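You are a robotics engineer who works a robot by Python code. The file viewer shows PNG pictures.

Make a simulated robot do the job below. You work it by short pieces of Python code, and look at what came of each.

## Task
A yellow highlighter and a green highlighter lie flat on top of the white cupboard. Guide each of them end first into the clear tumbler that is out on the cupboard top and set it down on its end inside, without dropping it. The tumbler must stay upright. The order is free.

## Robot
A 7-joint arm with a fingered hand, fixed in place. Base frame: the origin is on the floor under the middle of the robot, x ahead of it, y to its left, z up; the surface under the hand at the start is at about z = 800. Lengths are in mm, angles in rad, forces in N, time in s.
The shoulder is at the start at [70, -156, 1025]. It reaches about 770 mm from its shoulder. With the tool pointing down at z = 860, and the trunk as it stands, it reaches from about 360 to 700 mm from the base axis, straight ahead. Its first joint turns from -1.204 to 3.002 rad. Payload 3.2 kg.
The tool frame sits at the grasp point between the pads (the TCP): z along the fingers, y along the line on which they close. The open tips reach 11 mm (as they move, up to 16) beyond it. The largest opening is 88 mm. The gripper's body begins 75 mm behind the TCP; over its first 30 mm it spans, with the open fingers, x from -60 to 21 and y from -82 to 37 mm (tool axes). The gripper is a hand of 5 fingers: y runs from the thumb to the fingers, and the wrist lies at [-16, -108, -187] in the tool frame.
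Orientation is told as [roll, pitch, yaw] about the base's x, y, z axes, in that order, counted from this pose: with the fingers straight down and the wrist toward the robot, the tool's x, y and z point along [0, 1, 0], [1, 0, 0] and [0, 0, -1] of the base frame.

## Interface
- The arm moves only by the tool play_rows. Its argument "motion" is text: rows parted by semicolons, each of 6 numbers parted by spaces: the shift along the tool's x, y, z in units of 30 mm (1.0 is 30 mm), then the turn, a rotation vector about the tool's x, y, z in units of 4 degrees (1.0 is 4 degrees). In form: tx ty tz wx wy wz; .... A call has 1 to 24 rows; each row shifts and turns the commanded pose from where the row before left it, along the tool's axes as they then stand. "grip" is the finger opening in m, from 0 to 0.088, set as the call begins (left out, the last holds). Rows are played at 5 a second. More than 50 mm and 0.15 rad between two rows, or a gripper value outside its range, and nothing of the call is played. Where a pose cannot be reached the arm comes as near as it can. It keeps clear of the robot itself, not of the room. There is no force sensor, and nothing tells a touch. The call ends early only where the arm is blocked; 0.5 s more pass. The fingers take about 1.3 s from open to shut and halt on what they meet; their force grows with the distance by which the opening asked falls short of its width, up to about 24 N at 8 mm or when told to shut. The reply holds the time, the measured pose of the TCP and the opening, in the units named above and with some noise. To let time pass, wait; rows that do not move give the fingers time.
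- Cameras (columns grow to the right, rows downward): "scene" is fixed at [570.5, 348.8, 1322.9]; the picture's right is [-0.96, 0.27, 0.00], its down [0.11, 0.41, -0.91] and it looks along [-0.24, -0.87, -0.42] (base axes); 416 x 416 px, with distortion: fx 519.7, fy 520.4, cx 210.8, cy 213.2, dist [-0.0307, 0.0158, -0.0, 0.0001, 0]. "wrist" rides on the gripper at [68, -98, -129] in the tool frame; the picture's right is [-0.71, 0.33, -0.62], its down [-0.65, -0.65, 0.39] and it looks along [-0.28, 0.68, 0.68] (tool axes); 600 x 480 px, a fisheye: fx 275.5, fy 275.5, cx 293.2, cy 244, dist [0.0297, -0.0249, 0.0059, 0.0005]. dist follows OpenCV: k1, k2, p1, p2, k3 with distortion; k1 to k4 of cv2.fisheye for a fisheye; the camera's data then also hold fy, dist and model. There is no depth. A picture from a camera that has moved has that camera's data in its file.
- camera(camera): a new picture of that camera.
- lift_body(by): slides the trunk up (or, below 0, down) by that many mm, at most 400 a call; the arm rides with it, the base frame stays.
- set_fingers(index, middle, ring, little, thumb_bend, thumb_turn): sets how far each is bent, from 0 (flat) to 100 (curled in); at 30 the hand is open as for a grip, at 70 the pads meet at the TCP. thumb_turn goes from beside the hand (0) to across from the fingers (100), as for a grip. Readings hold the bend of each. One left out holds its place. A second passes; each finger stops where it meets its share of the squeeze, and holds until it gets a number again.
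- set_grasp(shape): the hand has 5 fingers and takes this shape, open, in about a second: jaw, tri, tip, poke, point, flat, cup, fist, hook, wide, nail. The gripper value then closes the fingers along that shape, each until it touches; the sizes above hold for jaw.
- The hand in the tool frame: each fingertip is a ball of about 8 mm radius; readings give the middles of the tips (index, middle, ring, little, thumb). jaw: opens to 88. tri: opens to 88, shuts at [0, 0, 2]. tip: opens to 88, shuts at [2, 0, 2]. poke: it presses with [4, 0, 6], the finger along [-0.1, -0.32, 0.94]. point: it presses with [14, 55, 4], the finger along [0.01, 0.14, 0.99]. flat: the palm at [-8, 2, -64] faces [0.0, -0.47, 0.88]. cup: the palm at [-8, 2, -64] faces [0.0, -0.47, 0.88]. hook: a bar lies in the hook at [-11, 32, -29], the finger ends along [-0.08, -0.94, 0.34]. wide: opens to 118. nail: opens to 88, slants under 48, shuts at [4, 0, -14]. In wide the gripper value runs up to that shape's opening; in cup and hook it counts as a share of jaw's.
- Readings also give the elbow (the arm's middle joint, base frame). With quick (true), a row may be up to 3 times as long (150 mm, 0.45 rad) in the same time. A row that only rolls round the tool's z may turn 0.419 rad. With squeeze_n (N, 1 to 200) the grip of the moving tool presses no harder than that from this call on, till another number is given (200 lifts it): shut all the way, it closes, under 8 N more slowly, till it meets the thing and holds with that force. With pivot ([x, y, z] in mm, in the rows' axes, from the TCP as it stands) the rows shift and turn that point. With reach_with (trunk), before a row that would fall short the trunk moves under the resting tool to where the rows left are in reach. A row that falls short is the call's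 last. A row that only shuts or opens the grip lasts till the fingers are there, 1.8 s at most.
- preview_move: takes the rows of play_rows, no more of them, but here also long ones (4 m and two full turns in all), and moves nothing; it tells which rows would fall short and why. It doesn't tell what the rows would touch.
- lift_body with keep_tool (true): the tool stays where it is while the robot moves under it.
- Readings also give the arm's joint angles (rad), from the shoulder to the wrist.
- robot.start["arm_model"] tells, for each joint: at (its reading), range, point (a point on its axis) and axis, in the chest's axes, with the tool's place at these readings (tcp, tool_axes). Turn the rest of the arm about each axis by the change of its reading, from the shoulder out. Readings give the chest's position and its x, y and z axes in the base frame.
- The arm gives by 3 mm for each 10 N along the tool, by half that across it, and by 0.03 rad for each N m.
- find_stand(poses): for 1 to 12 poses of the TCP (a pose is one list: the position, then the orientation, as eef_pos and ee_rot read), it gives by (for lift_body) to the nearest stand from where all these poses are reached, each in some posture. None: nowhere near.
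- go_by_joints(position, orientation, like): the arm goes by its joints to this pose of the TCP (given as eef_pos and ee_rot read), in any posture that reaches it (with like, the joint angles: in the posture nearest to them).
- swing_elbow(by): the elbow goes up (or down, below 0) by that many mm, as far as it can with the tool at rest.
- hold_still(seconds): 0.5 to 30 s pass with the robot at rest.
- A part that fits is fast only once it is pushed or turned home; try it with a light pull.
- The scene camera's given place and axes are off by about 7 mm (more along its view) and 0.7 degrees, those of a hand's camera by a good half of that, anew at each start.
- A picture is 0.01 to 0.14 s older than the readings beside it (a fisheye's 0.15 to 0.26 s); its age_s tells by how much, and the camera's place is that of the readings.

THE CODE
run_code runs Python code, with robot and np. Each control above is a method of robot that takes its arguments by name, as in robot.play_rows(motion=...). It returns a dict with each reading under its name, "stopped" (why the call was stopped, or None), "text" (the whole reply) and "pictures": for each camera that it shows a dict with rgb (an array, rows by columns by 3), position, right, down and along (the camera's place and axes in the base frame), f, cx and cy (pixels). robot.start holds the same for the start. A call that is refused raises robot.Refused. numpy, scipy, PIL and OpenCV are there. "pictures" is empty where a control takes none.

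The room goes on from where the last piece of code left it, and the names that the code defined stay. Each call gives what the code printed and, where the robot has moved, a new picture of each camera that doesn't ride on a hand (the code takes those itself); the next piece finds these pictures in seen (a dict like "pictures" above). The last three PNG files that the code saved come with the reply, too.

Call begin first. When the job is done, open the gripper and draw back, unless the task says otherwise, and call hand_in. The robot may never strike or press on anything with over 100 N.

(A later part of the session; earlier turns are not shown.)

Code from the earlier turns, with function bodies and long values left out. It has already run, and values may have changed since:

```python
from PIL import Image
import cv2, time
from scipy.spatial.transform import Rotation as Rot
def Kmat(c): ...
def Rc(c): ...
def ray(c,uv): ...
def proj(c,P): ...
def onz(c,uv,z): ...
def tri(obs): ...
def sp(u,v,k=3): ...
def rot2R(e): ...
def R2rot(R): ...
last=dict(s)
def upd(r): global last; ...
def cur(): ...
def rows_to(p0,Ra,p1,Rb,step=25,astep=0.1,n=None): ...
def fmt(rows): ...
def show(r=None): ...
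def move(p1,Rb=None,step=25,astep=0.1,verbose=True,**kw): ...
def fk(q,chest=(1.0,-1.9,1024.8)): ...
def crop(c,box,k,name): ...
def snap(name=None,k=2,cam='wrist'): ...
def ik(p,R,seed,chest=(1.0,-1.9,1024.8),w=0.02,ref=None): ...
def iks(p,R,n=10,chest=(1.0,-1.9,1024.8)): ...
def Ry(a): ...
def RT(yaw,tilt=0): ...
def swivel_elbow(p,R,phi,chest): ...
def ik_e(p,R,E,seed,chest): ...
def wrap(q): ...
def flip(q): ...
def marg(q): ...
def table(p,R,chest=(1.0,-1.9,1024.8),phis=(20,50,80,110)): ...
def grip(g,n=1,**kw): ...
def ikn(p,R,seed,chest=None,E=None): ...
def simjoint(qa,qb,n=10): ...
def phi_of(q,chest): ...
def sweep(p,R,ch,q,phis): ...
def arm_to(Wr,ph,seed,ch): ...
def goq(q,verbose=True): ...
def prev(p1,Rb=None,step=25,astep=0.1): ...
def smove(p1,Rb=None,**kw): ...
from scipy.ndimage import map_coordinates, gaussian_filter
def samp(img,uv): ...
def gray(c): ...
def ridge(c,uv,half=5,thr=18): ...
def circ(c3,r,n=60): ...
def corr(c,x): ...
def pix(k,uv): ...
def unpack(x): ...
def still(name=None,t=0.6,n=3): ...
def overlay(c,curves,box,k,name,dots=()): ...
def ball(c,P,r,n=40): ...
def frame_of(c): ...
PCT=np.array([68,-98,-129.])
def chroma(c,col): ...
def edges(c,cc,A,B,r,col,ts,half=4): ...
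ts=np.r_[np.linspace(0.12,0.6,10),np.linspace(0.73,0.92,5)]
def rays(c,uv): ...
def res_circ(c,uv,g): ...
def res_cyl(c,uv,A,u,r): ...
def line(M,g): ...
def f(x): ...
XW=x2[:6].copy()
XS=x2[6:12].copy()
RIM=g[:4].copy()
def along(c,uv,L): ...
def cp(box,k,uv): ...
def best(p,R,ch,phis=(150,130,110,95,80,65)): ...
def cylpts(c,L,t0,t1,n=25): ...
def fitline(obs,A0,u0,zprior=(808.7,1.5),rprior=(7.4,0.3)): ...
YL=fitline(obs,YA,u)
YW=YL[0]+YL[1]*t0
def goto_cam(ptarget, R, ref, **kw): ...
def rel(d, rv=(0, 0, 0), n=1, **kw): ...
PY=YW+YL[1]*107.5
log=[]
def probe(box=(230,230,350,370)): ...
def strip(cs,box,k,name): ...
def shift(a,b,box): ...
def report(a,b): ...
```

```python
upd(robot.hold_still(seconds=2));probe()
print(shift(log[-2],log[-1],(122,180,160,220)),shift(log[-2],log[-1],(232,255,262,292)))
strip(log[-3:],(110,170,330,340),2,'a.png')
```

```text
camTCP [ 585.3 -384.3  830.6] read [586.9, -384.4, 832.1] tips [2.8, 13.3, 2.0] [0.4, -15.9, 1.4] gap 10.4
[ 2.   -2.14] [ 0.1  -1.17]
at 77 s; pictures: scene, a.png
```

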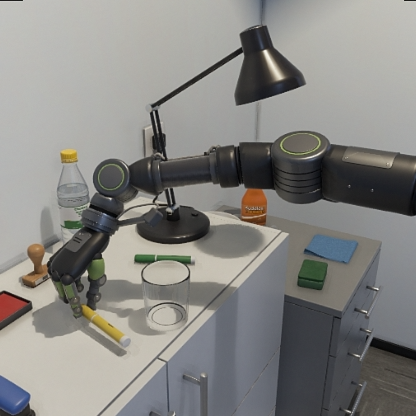

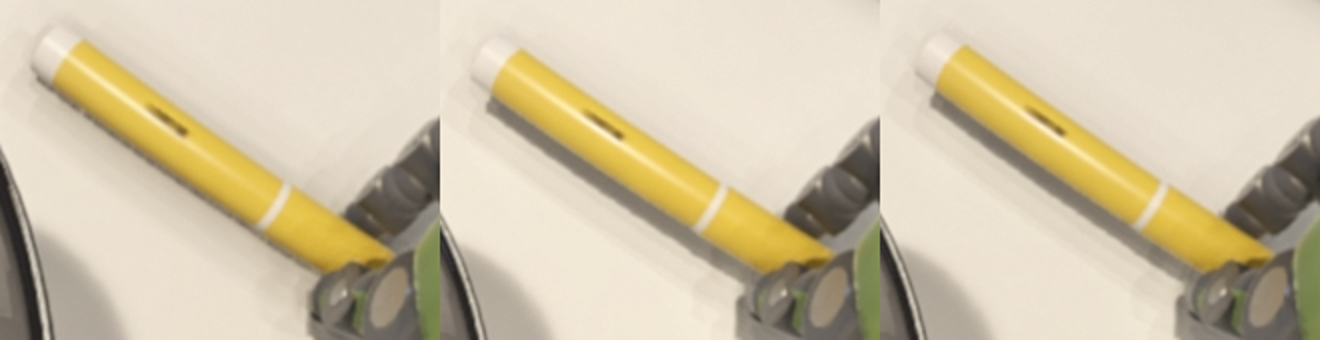

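```python
for i in range(2):
    upd(robot.hold_still(seconds=2));probe()
    print(shift(log[-2],log[-1],(122,180,160,220)),shift(log[-2],log[-1],(232,255,262,292)),shift(log[-2],log[-1],(265,305,310,340)))
strip(log[-3:],(110,170,330,340),2,'a.png')
crop(robot.camera(camera='scene')['pictures']['scene'],(30,260,150,370),8,'b.png')
```

```text
camTCP [ 585.3 -384.3  830.6] read [586.9, -384.4, 832.1] tips [2.8, 13.3, 2.0] [0.4, -15.9, 1.4] gap 10.5
[-0.04  0.11] [ 0.01 -0.03] [ 0.01 -0.02]
camTCP [ 585.3 -384.3  830.6] read [586.9, -384.4, 832.1] tips [2.8, 13.3, 2.0] [0.4, -15.9, 1.4] gap 10.9
[ 2.04 -2.81] [ 0.14 -1.26] [-0.54 -0.29]
at 82 s; pictures: scene, a.png, b.png
```

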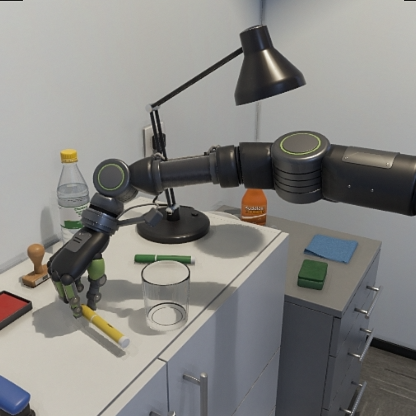

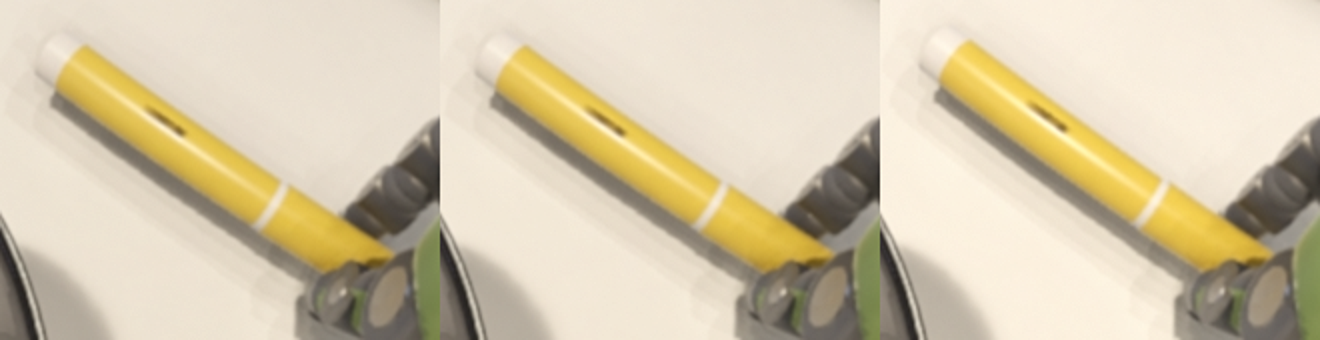

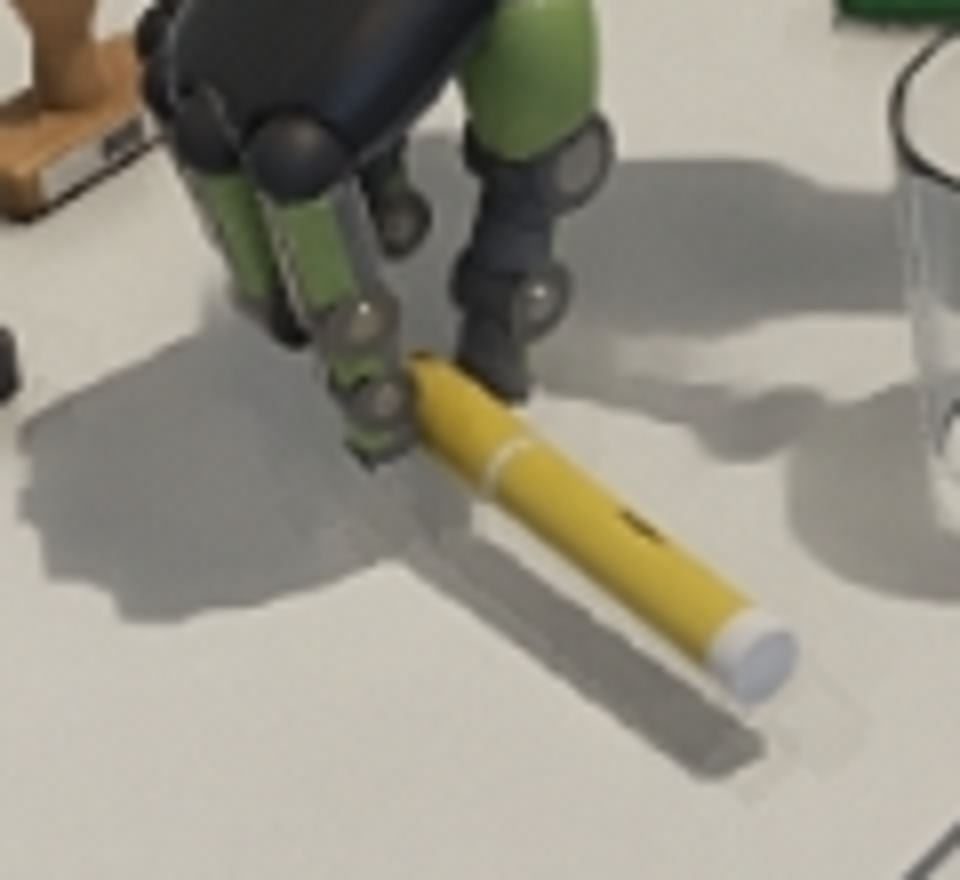

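```python
for i in range(4):
    upd(robot.hold_still(seconds=1.5));probe()
    print(shift(log[-2],log[-1],(122,180,160,220)),shift(log[-2],log[-1],(232,255,262,292)),shift(log[-2],log[-1],(265,305,310,340)))
    if last['finger_gap']>12.5: break
print(last['text'])
strip([log[-5],log[-1]],(230,240,330,350),7,'a.png')
```

```text
camTCP [ 585.3 -384.3  830.6] read [586.9, -384.4, 832.1] tips [2.8, 13.3, 2.0] [0.4, -15.9, 1.4] gap 11.0
[ 0.1  -0.09] [ 0.03 -0.08] [ 0.02 -0.05]
camTCP [ 585.3 -384.3  830.6] read [586.9, -384.4, 832.1] tips [2.8, 13.3, 2.0] [0.4, -15.9, 1.4] gap 11.2
[ 0.12 -0.12] [ 0.04 -0.08] [ 0.02 -0.04]
camTCP [ 585.3 -384.3  830.6] read [586.9, -384.4, 832.1] tips [3.1, 13.5, 2.2] [-1.4, -14.3, 2.7] gap 9.0
[-5.22  7.75] [-0.25  2.9 ] [1.47 0.28]
camTCP [ 585.3 -384.3  830.6] read [586.9, -384.4, 832.1] tips [3.1, 13.5, 2.2] [1.1, -13.8, 2.8] gap 9.7
[  8.   -10.69] [ 0.65 -5.01] [-1.84 -2.95]
clock: 90.2
eef_pos: [586.9, -384.4, 832.1]
ee_rot: [0.09, 0.005, 0.525]
finger_gap: 9.7
shape: tip
bend: [65.0, 100.0, 100.0, 100.0, 66.0, 100.0]
fingertips: [[3.1, 13.5, 2.2], [-9.8, 0.6, -50.0], [-28.1, -2.1, -55.6], [-42.4, -5.0, -59.9], [1.1, -13.8, 2.8]]
joint angles: [1.616, 0.967, 1.243, 0.674, -0.735, -1.084, -1.009]
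elbow: [233.2, -344.8, 1058.1]
trunk travel left (down, up): [-686.0, 154.0]
chest position: [0.4, -2.2, 1062.4]
chest axes: [[1.0, 0.0, -0.0009], [0.0, 1.0, 0.002], [0.0009, -0.002, 1.0]]
at 90 s; pictures: scene, a.png
```

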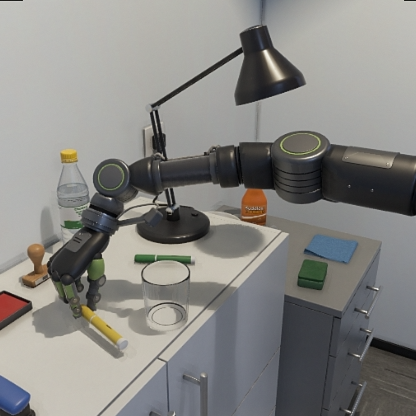

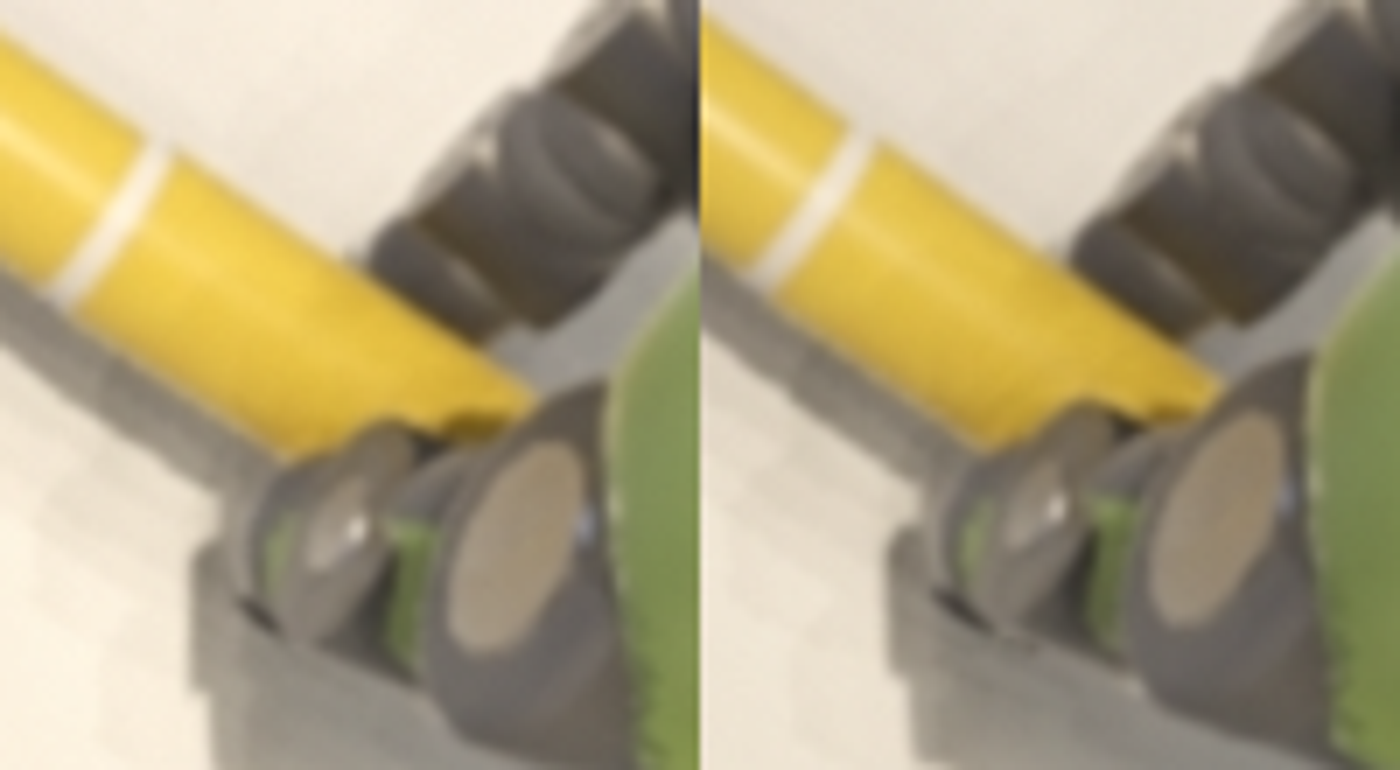

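```python
rel([0,0,-19.5],n=5)
grip(0.03,4,squeeze_n=200);G0=probe();show()
c=corr(G0,XW);p,R=frame_of(G0)
overlay(c,[(cylpts(c,(YW,YL[1],7.4),0,121.5),'blue')]+[(ball(c,p+R@t,8),'red') for t in G0['tips'][[0,4]]],(100,170,340,370),5,'a.png')
crop(robot.camera(camera='scene')['pictures']['scene'],(30,260,150,370),8,'b.png')
```

```text
camTCP [ 587.5 -384.6  813. ] read [587.3, -385.2, 812.1] tips [2.3, 22.7, 2.0] [0.5, -25.0, 3.0] gap 32.4
t 93.7 pos [587.3, -385.2, 812.1] rot [0.09, 0.005, 0.525] gap 32.4 stopped None 
 q [1.56, 0.939, 1.251, 0.623, -0.696, -1.07, -1.052] elbow [238.4, -338.4, 1051.9] chest [0.4, -2.2, 1062.4] 
 bend [58.0, 93.0, 95.0, 96.0, 57.0, 100.0] tips [[2.3, 22.7, 2.0], [-9.9, -1.2, -39.7], [-27.9, -5.3, -48.7], [-41.8, -6.6, -53.2], [0.5, -25.0, 3.0]]
at 94 s; pictures: scene, a.png, b.png
```

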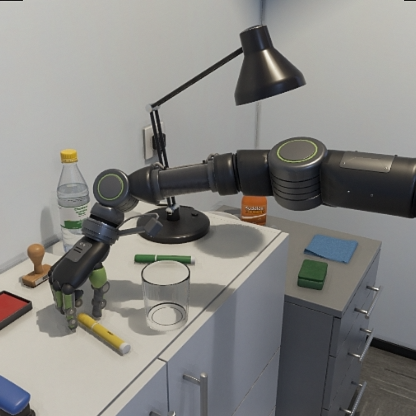

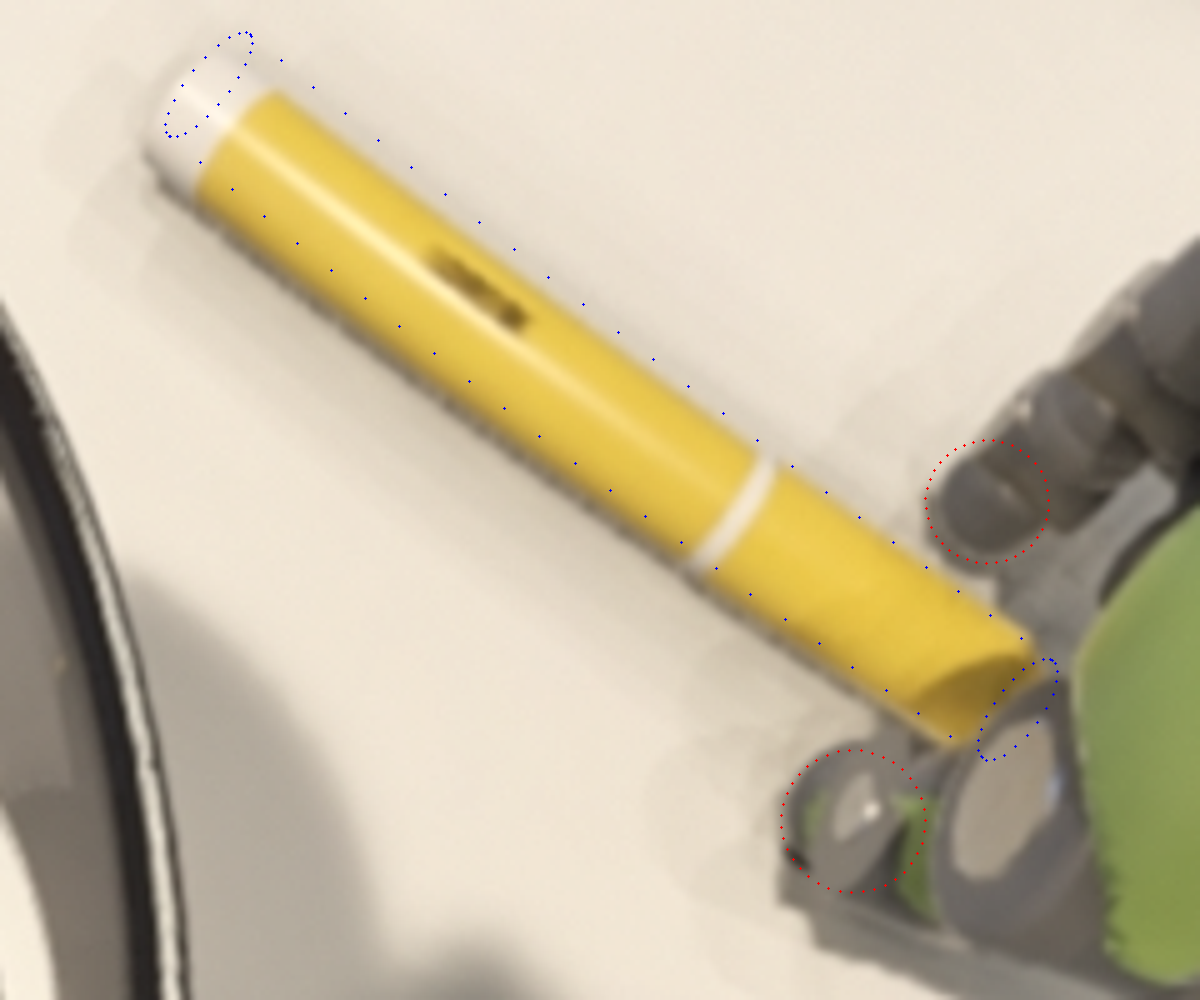

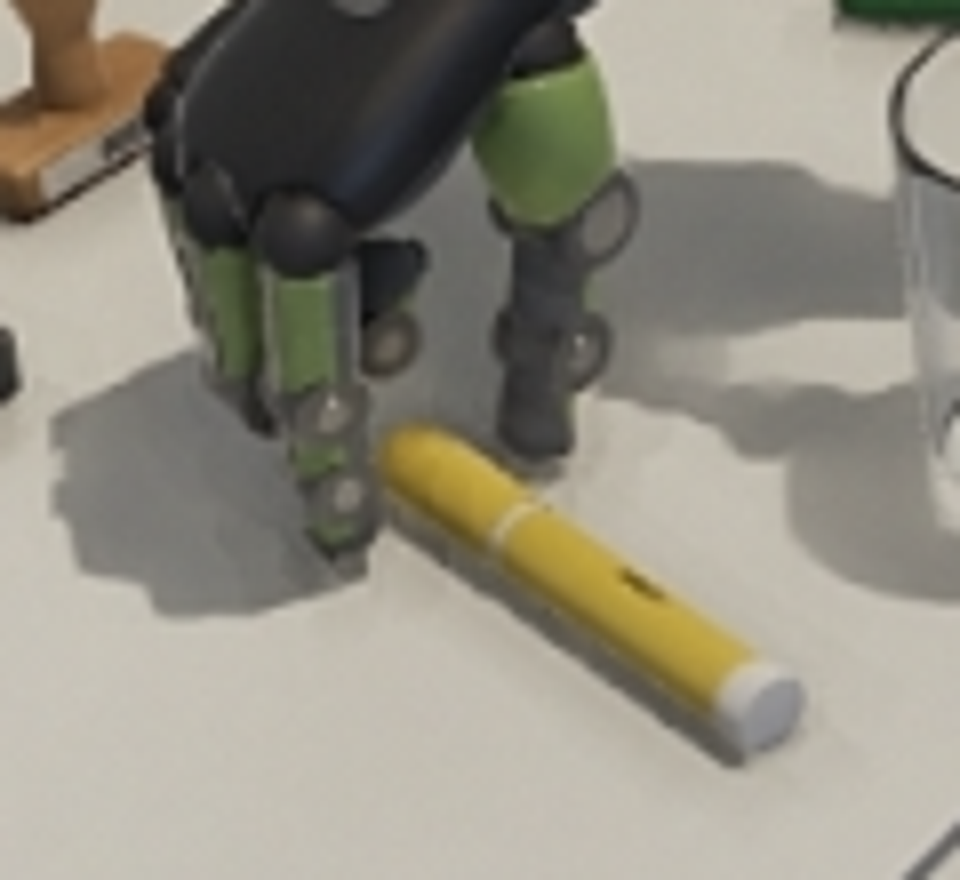

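```python
rel([0,0,-0.5])
grip(0.009,4);probe();show()
rel([0,0,12],n=3);probe()
for i in range(6):
    upd(robot.hold_still(seconds=1.2));probe()
    print(shift(log[-2],log[-1],(122,180,160,220)),shift(log[-2],log[-1],(232,255,262,292)),shift(log[-2],log[-1],(265,305,310,340)))
    if last['finger_gap']>13.5: break
strip([log[-8],log[-7],log[-1]],(110,170,330,340),2,'a.png')
crop(robot.camera(camera='scene')['pictures']['scene'],(30,260,150,370),8,'b.png')
```

```text
camTCP [ 587.  -385.1  813.5] read [586.7, -386.3, 814.5] tips [6.3, 11.7, 1.9] [-2.7, -12.0, 0.7] gap 12.1
t 96.7 pos [586.7, -386.3, 814.5] rot [0.09, 0.005, 0.525] gap 12.1 stopped None 
 q [1.564, 0.946, 1.25, 0.637, -0.7, -1.065, -1.049] elbow [234.6, -338.7, 1051.8] chest [0.2, -2.1, 1062.4] 
 bend [67.0, 100.0, 100.0, 100.0, 64.0, 100.0] tips [[6.3, 11.7, 1.9], [-10.0, 0.4, -50.3], [-29.3, -2.8, -56.1], [-41.5, -6.6, -59.2], [-2.7, -12.0, 0.7]]
camTCP [ 587.3 -384.8  823.4] read [586.2, -385.2, 823.3] tips [3.5, 12.3, 0.0] [0.0, -14.9, 2.6] gap 7.2
camTCP [ 587.3 -384.8  823.4] read [586.2, -385.2, 823.3] tips [2.9, 12.5, 1.4] [0.0, -13.1, 2.4] gap 9.1
[3.33 0.75] [-0.95  6.74] [ 3.58 -1.61]
camTCP [ 587.3 -384.8  823.6] read [586.2, -385.2, 823.4] tips [3.8, 3.3, 0.1] [0.1, -6.8, 1.1] gap 0.1
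[17.29 -1.6 ] [-3.28 -2.85] [ 0.8  -7.04]
camTCP [ 587.3 -384.8  823.6] read [586.2, -385.2, 823.4] tips [2.6, 12.0, 0.7] [-0.4, -12.7, 1.6] gap 7.7
[ 0.09 -0.19] [ 0.14 -0.42] [-1.82  6.21]
camTCP [ 587.3 -384.8  823.5] read [586.2, -385.2, 823.3] tips [2.6, 12.0, 0.7] [-0.4, -12.7, 1.6] gap 7.7
[-0.03  0.03] [-0.03  0.13] [-0.    0.01]
camTCP [ 587.3 -384.8  823.6] read [586.2, -385.2, 823.4] tips [2.6, 12.0, 0.7] [-0.4, -12.7, 1.6] gap 7.7
[ 0.05 -0.05] [ 0.03 -0.1 ] [-0.   -0.01]
camTCP [ 587.3 -384.8  823.5] read [586.2, -385.2, 823.4] tips [2.6, 12.0, 0.7] [-0.4, -12.7, 1.6] gap 7.7
[-0.01 -0.01] [0.   0.02] [-0. -0.]
at 109 s; pictures: scene, a.png, b.png
```

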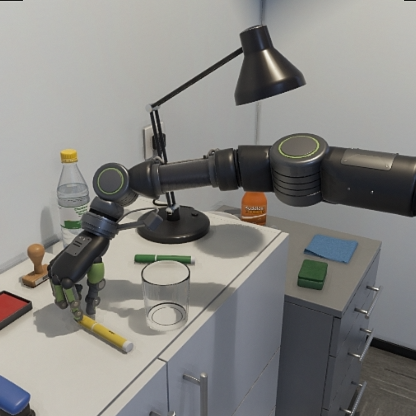

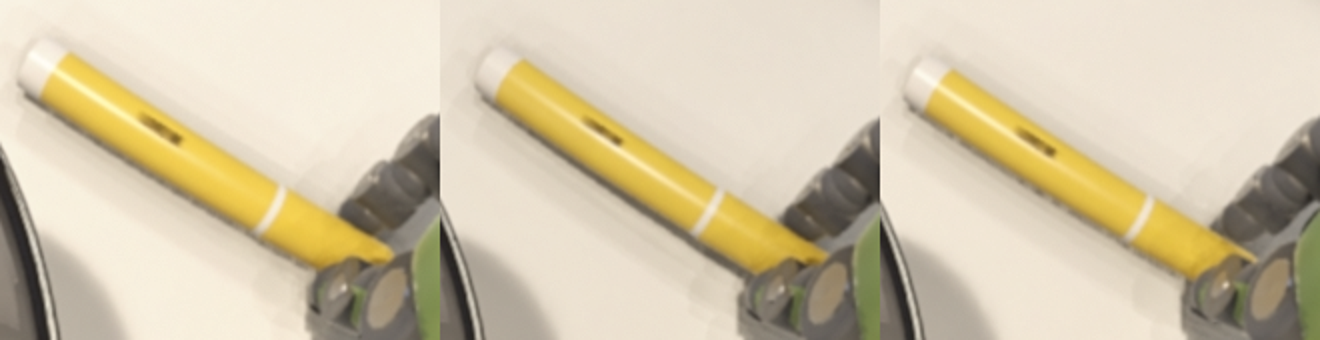

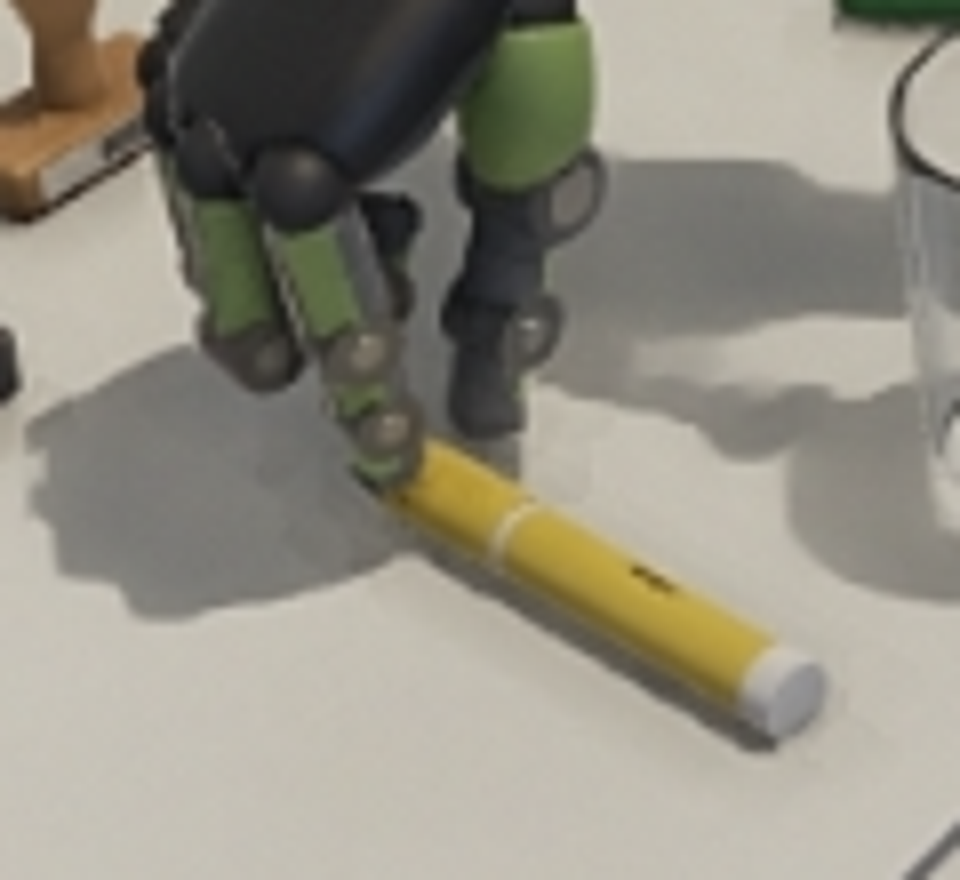

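```python
grip(0.03,3)
rel([0,0,40],n=4)
r=upd(robot.set_grasp(shape='nail'))
grip(0.027,5);N0=probe();show()
sc=robot.camera(camera='scene')['pictures']['scene']
def measure(c_raw,sc,W,u,col,tcap=None):
    c=corr(c_raw,XW);cs=corr(sc,XS);A=W;B=W+u*121.5
    L=(W,u,7.4)
    for it in range(2):
        A=L[0]+L[1]*((W-L[0])@L[1]);B=A+L[1]*121.5
        obs=[(c,edges(c_raw,c,A,B,7.4,col,ts[:-2],half=9 if it==0 else 3))]
        e=edges(sc,cs,A,B,7.4,col,ts,half=3)
        if len(e)>5: obs.append((cs,e))
        L=fitline(obs,A,L[1],zprior=(809.8,0.5))
    # band and plug border along the top line
    g_=gaussian_filter(chroma(c_raw,col),0.4);tt=np.arange(-12,100,0.25);v=0
    for sg in (-0.6,0.6):
        Pl=L[0]+tt[:,None]*L[1];nn=np.cross(L[1],Pl-c['position']);nn/=np.linalg.norm(nn,axis=1)[:,None];vv=np.cross(L[1],nn);vv*=np.sign(vv[:,2:3])
        v=v+samp(g_,proj(c,Pl+7.4*(sg*nn+0.8*vv)))
    dv=np.gradient(v);m=tt<30;tp=tt[m][dv[m].argmax()];m=(tt>tp+62)&(tt<tp+80);tb=tt[m][v[m].argmin()]
    print('plug',tp,'band',tb,'diff',tb-tp)
    return L[0]+L[1]*((tp-7.8+tb-79)/2),L[1]
u0=Rot.from_euler('z',-6,degrees=True).apply(YL[1]);YW2,uy=measure(N0,sc,PY-u0*107.5,u0,'y');print(YW2,uy)
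c=corr(N0,XW);p,R=frame_of(N0)
overlay(c,[(cylpts(c,(YW2,uy,7.4),0,121.5),'blue')]+[(ball(c,p+R@t,8),'red') for t in N0['tips'][[0,4]]],(100,200,360,400),5,'a.png')
crop(sc,(30,230,150,370),7,'b.png')
```

```text
camTCP [ 586.6 -385.6  865. ] read [585.9, -385.6, 864.3] tips [3.6, 20.7, -13.3] [1.3, -22.3, -14.7] gap 26.8
t 115.5 pos [585.9, -385.6, 864.3] rot [0.09, 0.005, 0.525] gap 26.8 stopped None 
 q [1.707, 0.974, 1.208, 0.684, -0.756, -1.136, -0.969] elbow [228.9, -347.3, 1075.3] chest [0.4, -2.2, 1062.4] 
 bend [71.0, 93.0, 95.0, 96.0, 45.0, 100.0] tips [[3.6, 20.7, -13.3], [-10.0, -0.5, -40.5], [-28.0, -3.8, -46.5], [-41.5, -7.3, -52.9], [1.3, -22.3, -14.7]]
fit -55.184990066933615 [-18.664 810.342   7.702] rms 0.6138724294867095
fit -53.704639478961724 [ -2.52  810.737   7.445] rms 0.3412932346300013
plug 6.0 band 76.5 diff 70.5
[ 523.708 -296.004  810.737] [ 0.592 -0.806  0.   ]
at 116 s; pictures: scene, a.png, b.png
```

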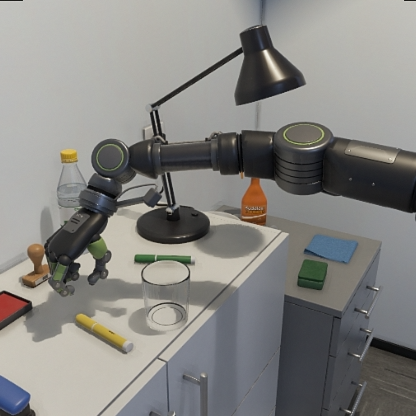

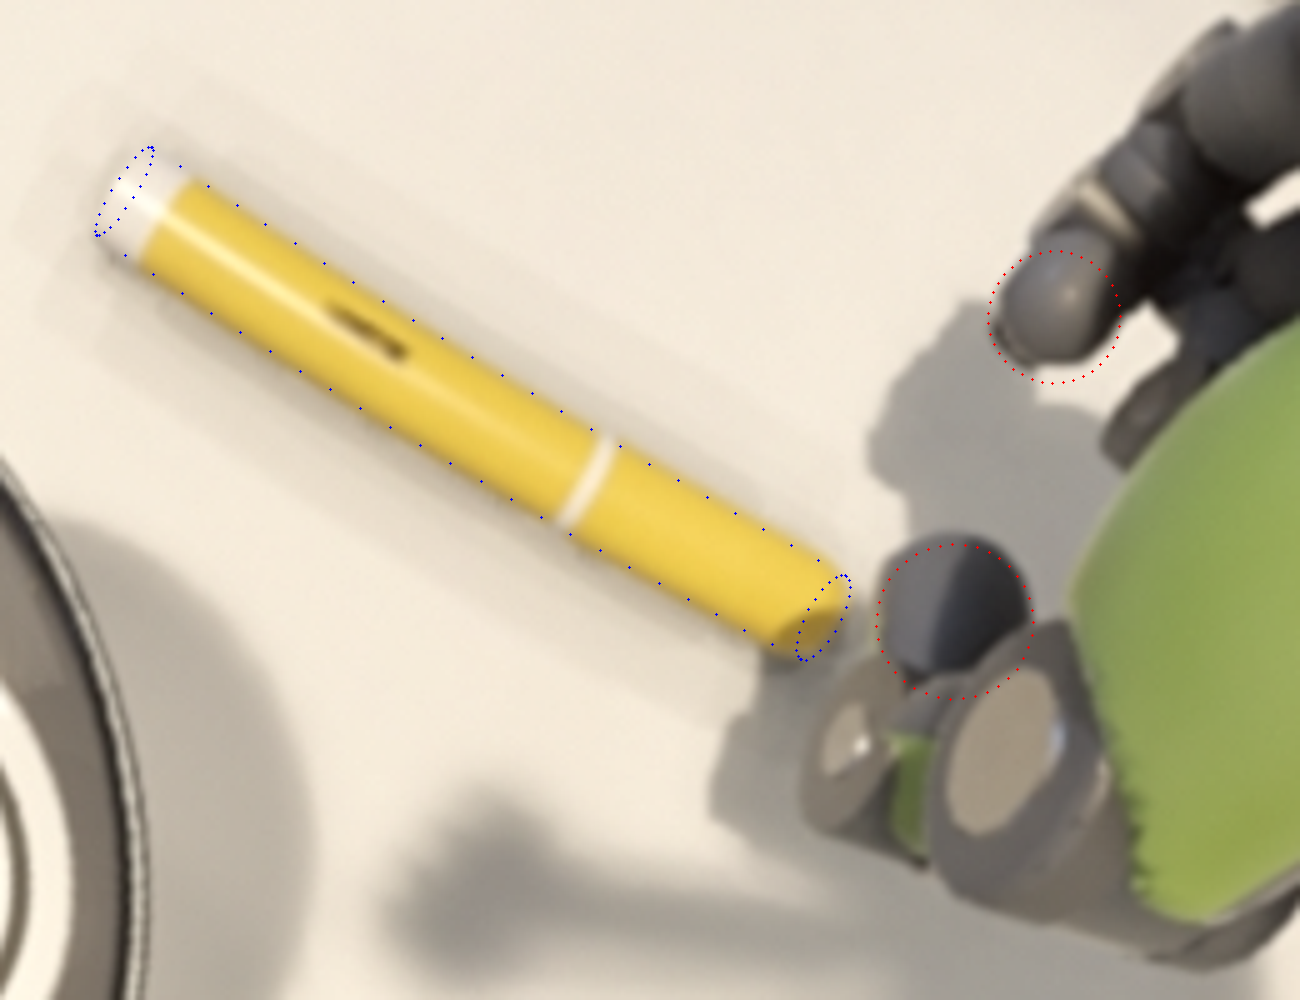

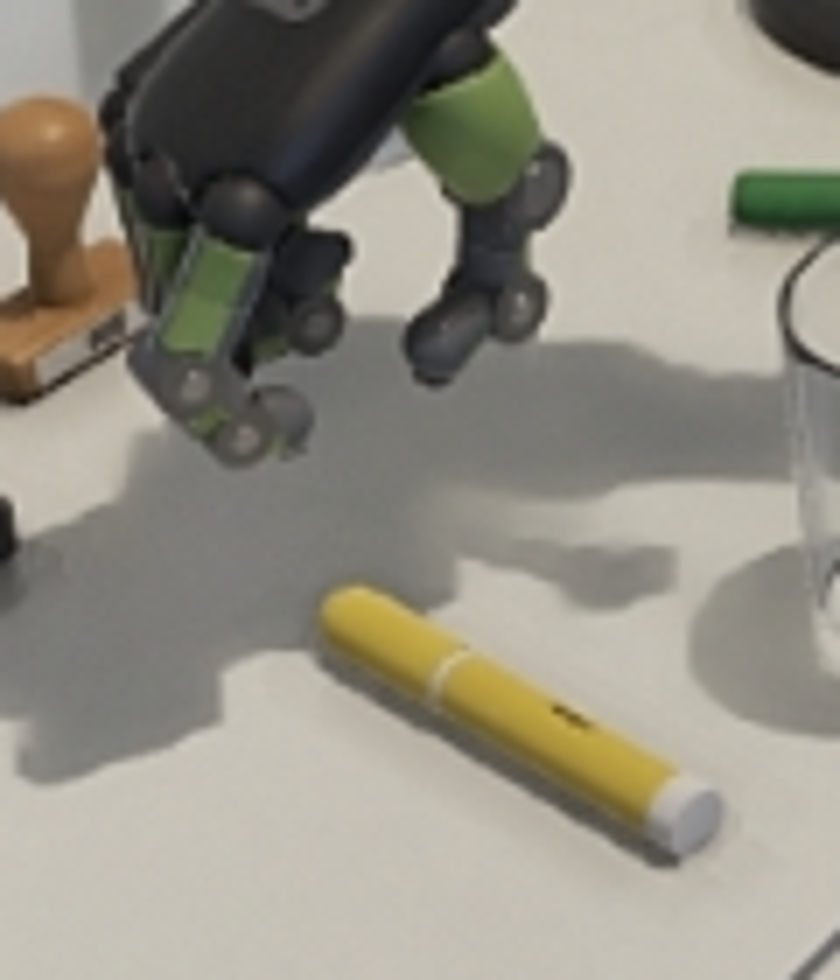

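```python
cs=corr(sc,XS);c=corr(N0,XW)
print(c['position'],N0['position'])
vert=np.array([c['position']+[0,0,-z] for z in range(0,101,10)])
overlay(cs,[(vert,'red'),(circ(RIM[:3],RIM[3]),'blue'),(ball(cs,c['position'],20),'yellow')],(90,160,200,290),8,'a.png')
PINN=np.array([3.3,-0.5,-14.2])
for tl in (0,4,8):
  for chz in (1020,):
    R_=RT(32.5,tl);p_=YW2+uy*107.5-R_@PINN;print(tl,p_,'cam',p_+R_@PCT);best(p_,R_,(1,-2,chz))
```

```text
[ 484.173 -381.76   995.366] [ 474.1 -385.8  999.9]
0 [ 589.537 -385.161  796.537] cam [ 470.348 -380.466  925.537]
   best m 0.75 ph 150 [ 2.    0.78  0.24  0.78  0.11 -0.93 -1.33] elb [ 248. -325. 1071.] wr [ 507. -457.  983.] [(130, 0.75), (110, 0.75)]
4 [ 589.    -384.319  796.341] cam [ 474.736 -387.353  929.77 ]
   best m 0.58 ph 150 [ 1.87  0.76  0.33  0.61  0.13 -1.06 -1.29] elb [ 257. -321. 1051.] wr [ 514. -467.  982.] [(130, 0.58), (110, 0.58)]
8 [ 588.458 -383.468  796.216] cam [ 479.271 -394.472  933.424]
   best m 0.23 ph 65 [ 1.39  0.74  2.12  0.26 -1.37 -1.36 -1.11] elb [ 269. -307.  998.] wr [ 520. -477.  979.] [(80, 0.23), (95, 0.23)]
at 116 s; pictures: a.png
```

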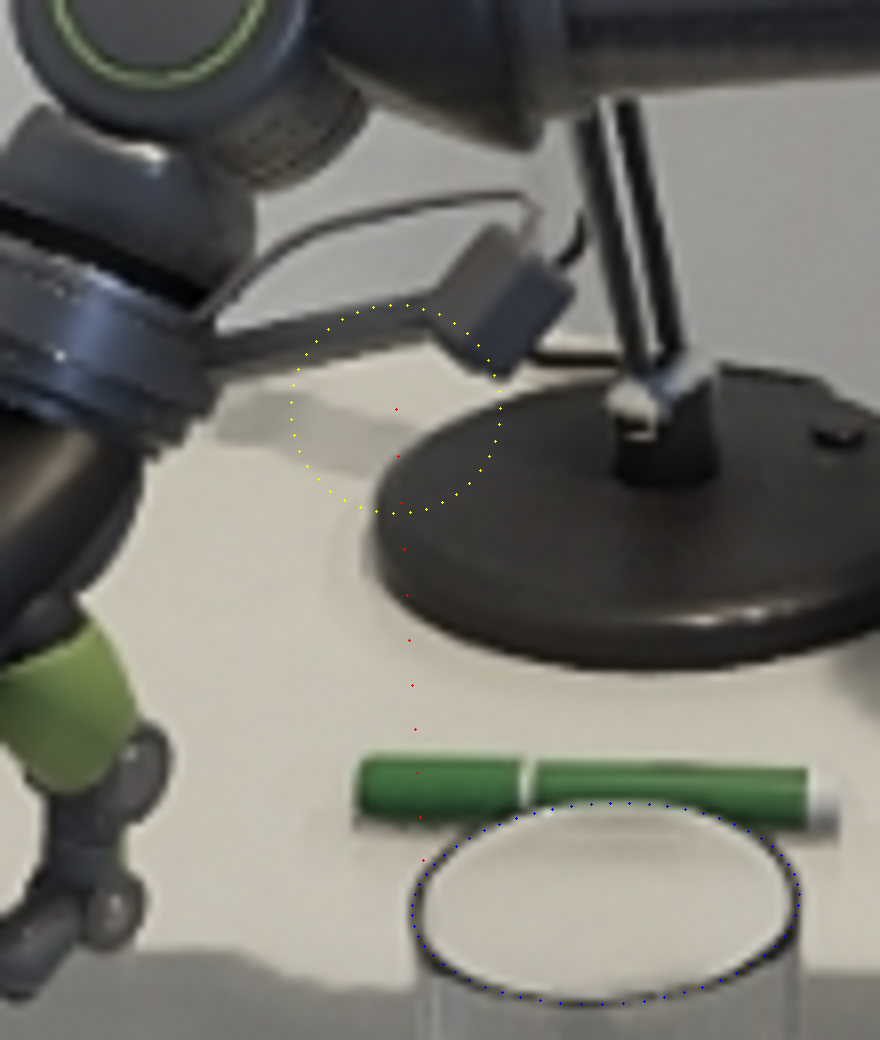

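```python
r=upd(robot.lift_body(by=-25,keep_tool=True))
Rg=RT(32.5,2);tgt=YW2+uy*107-Rg@PINN;print(tgt)
smove([tgt[0],tgt[1],822],Rg,step=10,verbose=False)
c=probe();d=tgt-frame_of(c)[0];print(d)
rel([d[0],d[1],804-frame_of(c)[0][2]],n=4);c=probe()
cc=corr(c,XW);p,R=frame_of(c)
overlay(cc,[(cylpts(cc,(YW2,uy,7.4),0,121.5),'blue')]+[(ball(cc,p+R@t,8),'red') for t in c['tips'][[0,4]]],(100,170,360,370),5,'a.png')
crop(robot.camera(camera='scene')['pictures']['scene'],(30,200,200,370),6,'b.png')
```

```text
[ 588.974 -384.339  796.43 ]
camTCP [ 589.7 -384.4  820.7] read [590.2, -384.9, 820.5] tips [3.6, 20.7, -13.3] [1.3, -22.3, -14.7] gap 26.8
[ -0.714   0.042 -24.266]
camTCP [ 589.7 -385.7  804.1] read [589.0, -385.3, 803.3] tips [3.6, 20.7, -13.3] [1.3, -22.3, -14.7] gap 26.8
at 120 s; pictures: scene, a.png, b.png
```

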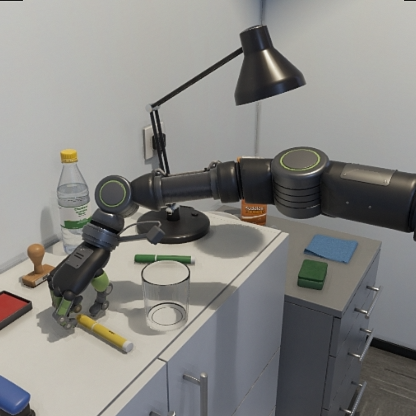

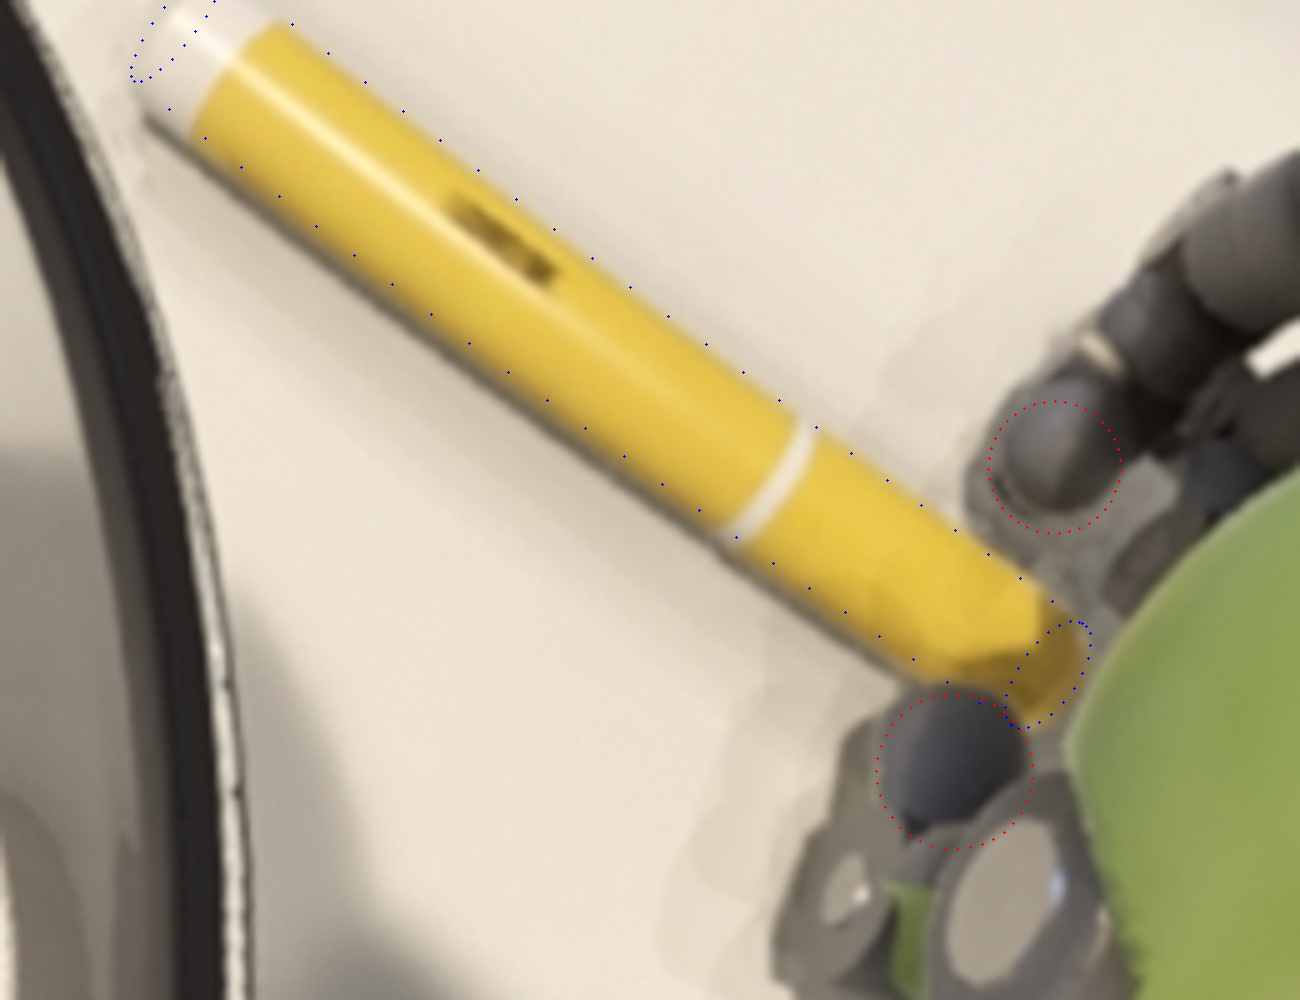

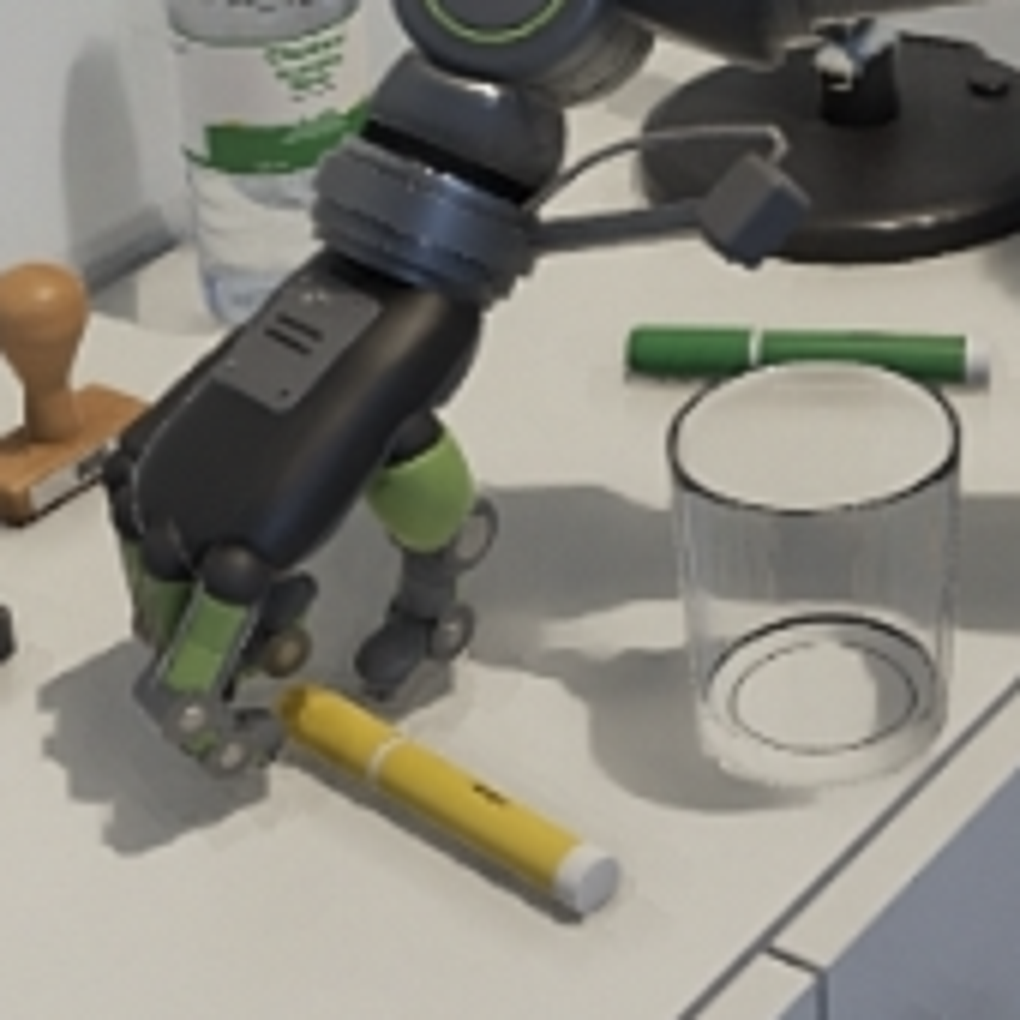

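```python
def rep2(a,b):
    s1=shift(a,b,(420,380,480,470));s2=shift(a,b,(250,40,370,160));print('   stamp',s1,'stapler',s2);return s1,s2
rel(-uy*2+[0,0,-3.5]);probe();
for i in range(4):
    rel([0,0,-1.5]);probe();s1,s2=rep2(log[-2],log[-1])
    if s1[0]<0.6: break
strip(log[-3:],(235,230,335,370),5,'a.png')
crop(robot.camera(camera='scene')['pictures']['scene'],(30,260,150,370),8,'b.png')
```

```text
camTCP [ 589.9 -383.8  800.9] read [589.4, -384.3, 800.6] tips [3.6, 20.7, -13.3] [1.3, -22.3, -14.7] gap 26.8
camTCP [ 587.5 -382.6  798.5] read [587.9, -382.8, 798.6] tips [3.6, 20.7, -13.3] [1.3, -22.3, -14.7] gap 26.8
   stamp [1.29 0.23] stapler [ 1.23 -0.26]
camTCP [ 588.5 -385.   797.4] read [586.6, -383.3, 797.4] tips [3.6, 20.7, -13.3] [1.3, -22.3, -14.7] gap 26.8
   stamp [1.3  0.33] stapler [ 0.94 -0.63]
camTCP [ 588.3 -383.8  796.1] read [590.0, -383.2, 796.7] tips [3.6, 20.7, -13.3] [1.3, -22.3, -14.7] gap 26.8
   stamp [0.79 0.11] stapler [ 0.14 -1.27]
camTCP [ 587.7 -384.6  795.4] read [588.5, -385.0, 795.4] tips [3.6, 20.7, -13.3] [1.3, -22.3, -14.7] gap 26.8
   stamp [ 0.52 -0.51] stapler [ 0.13 -0.99]
at 125 s; pictures: scene, a.png, b.png
```

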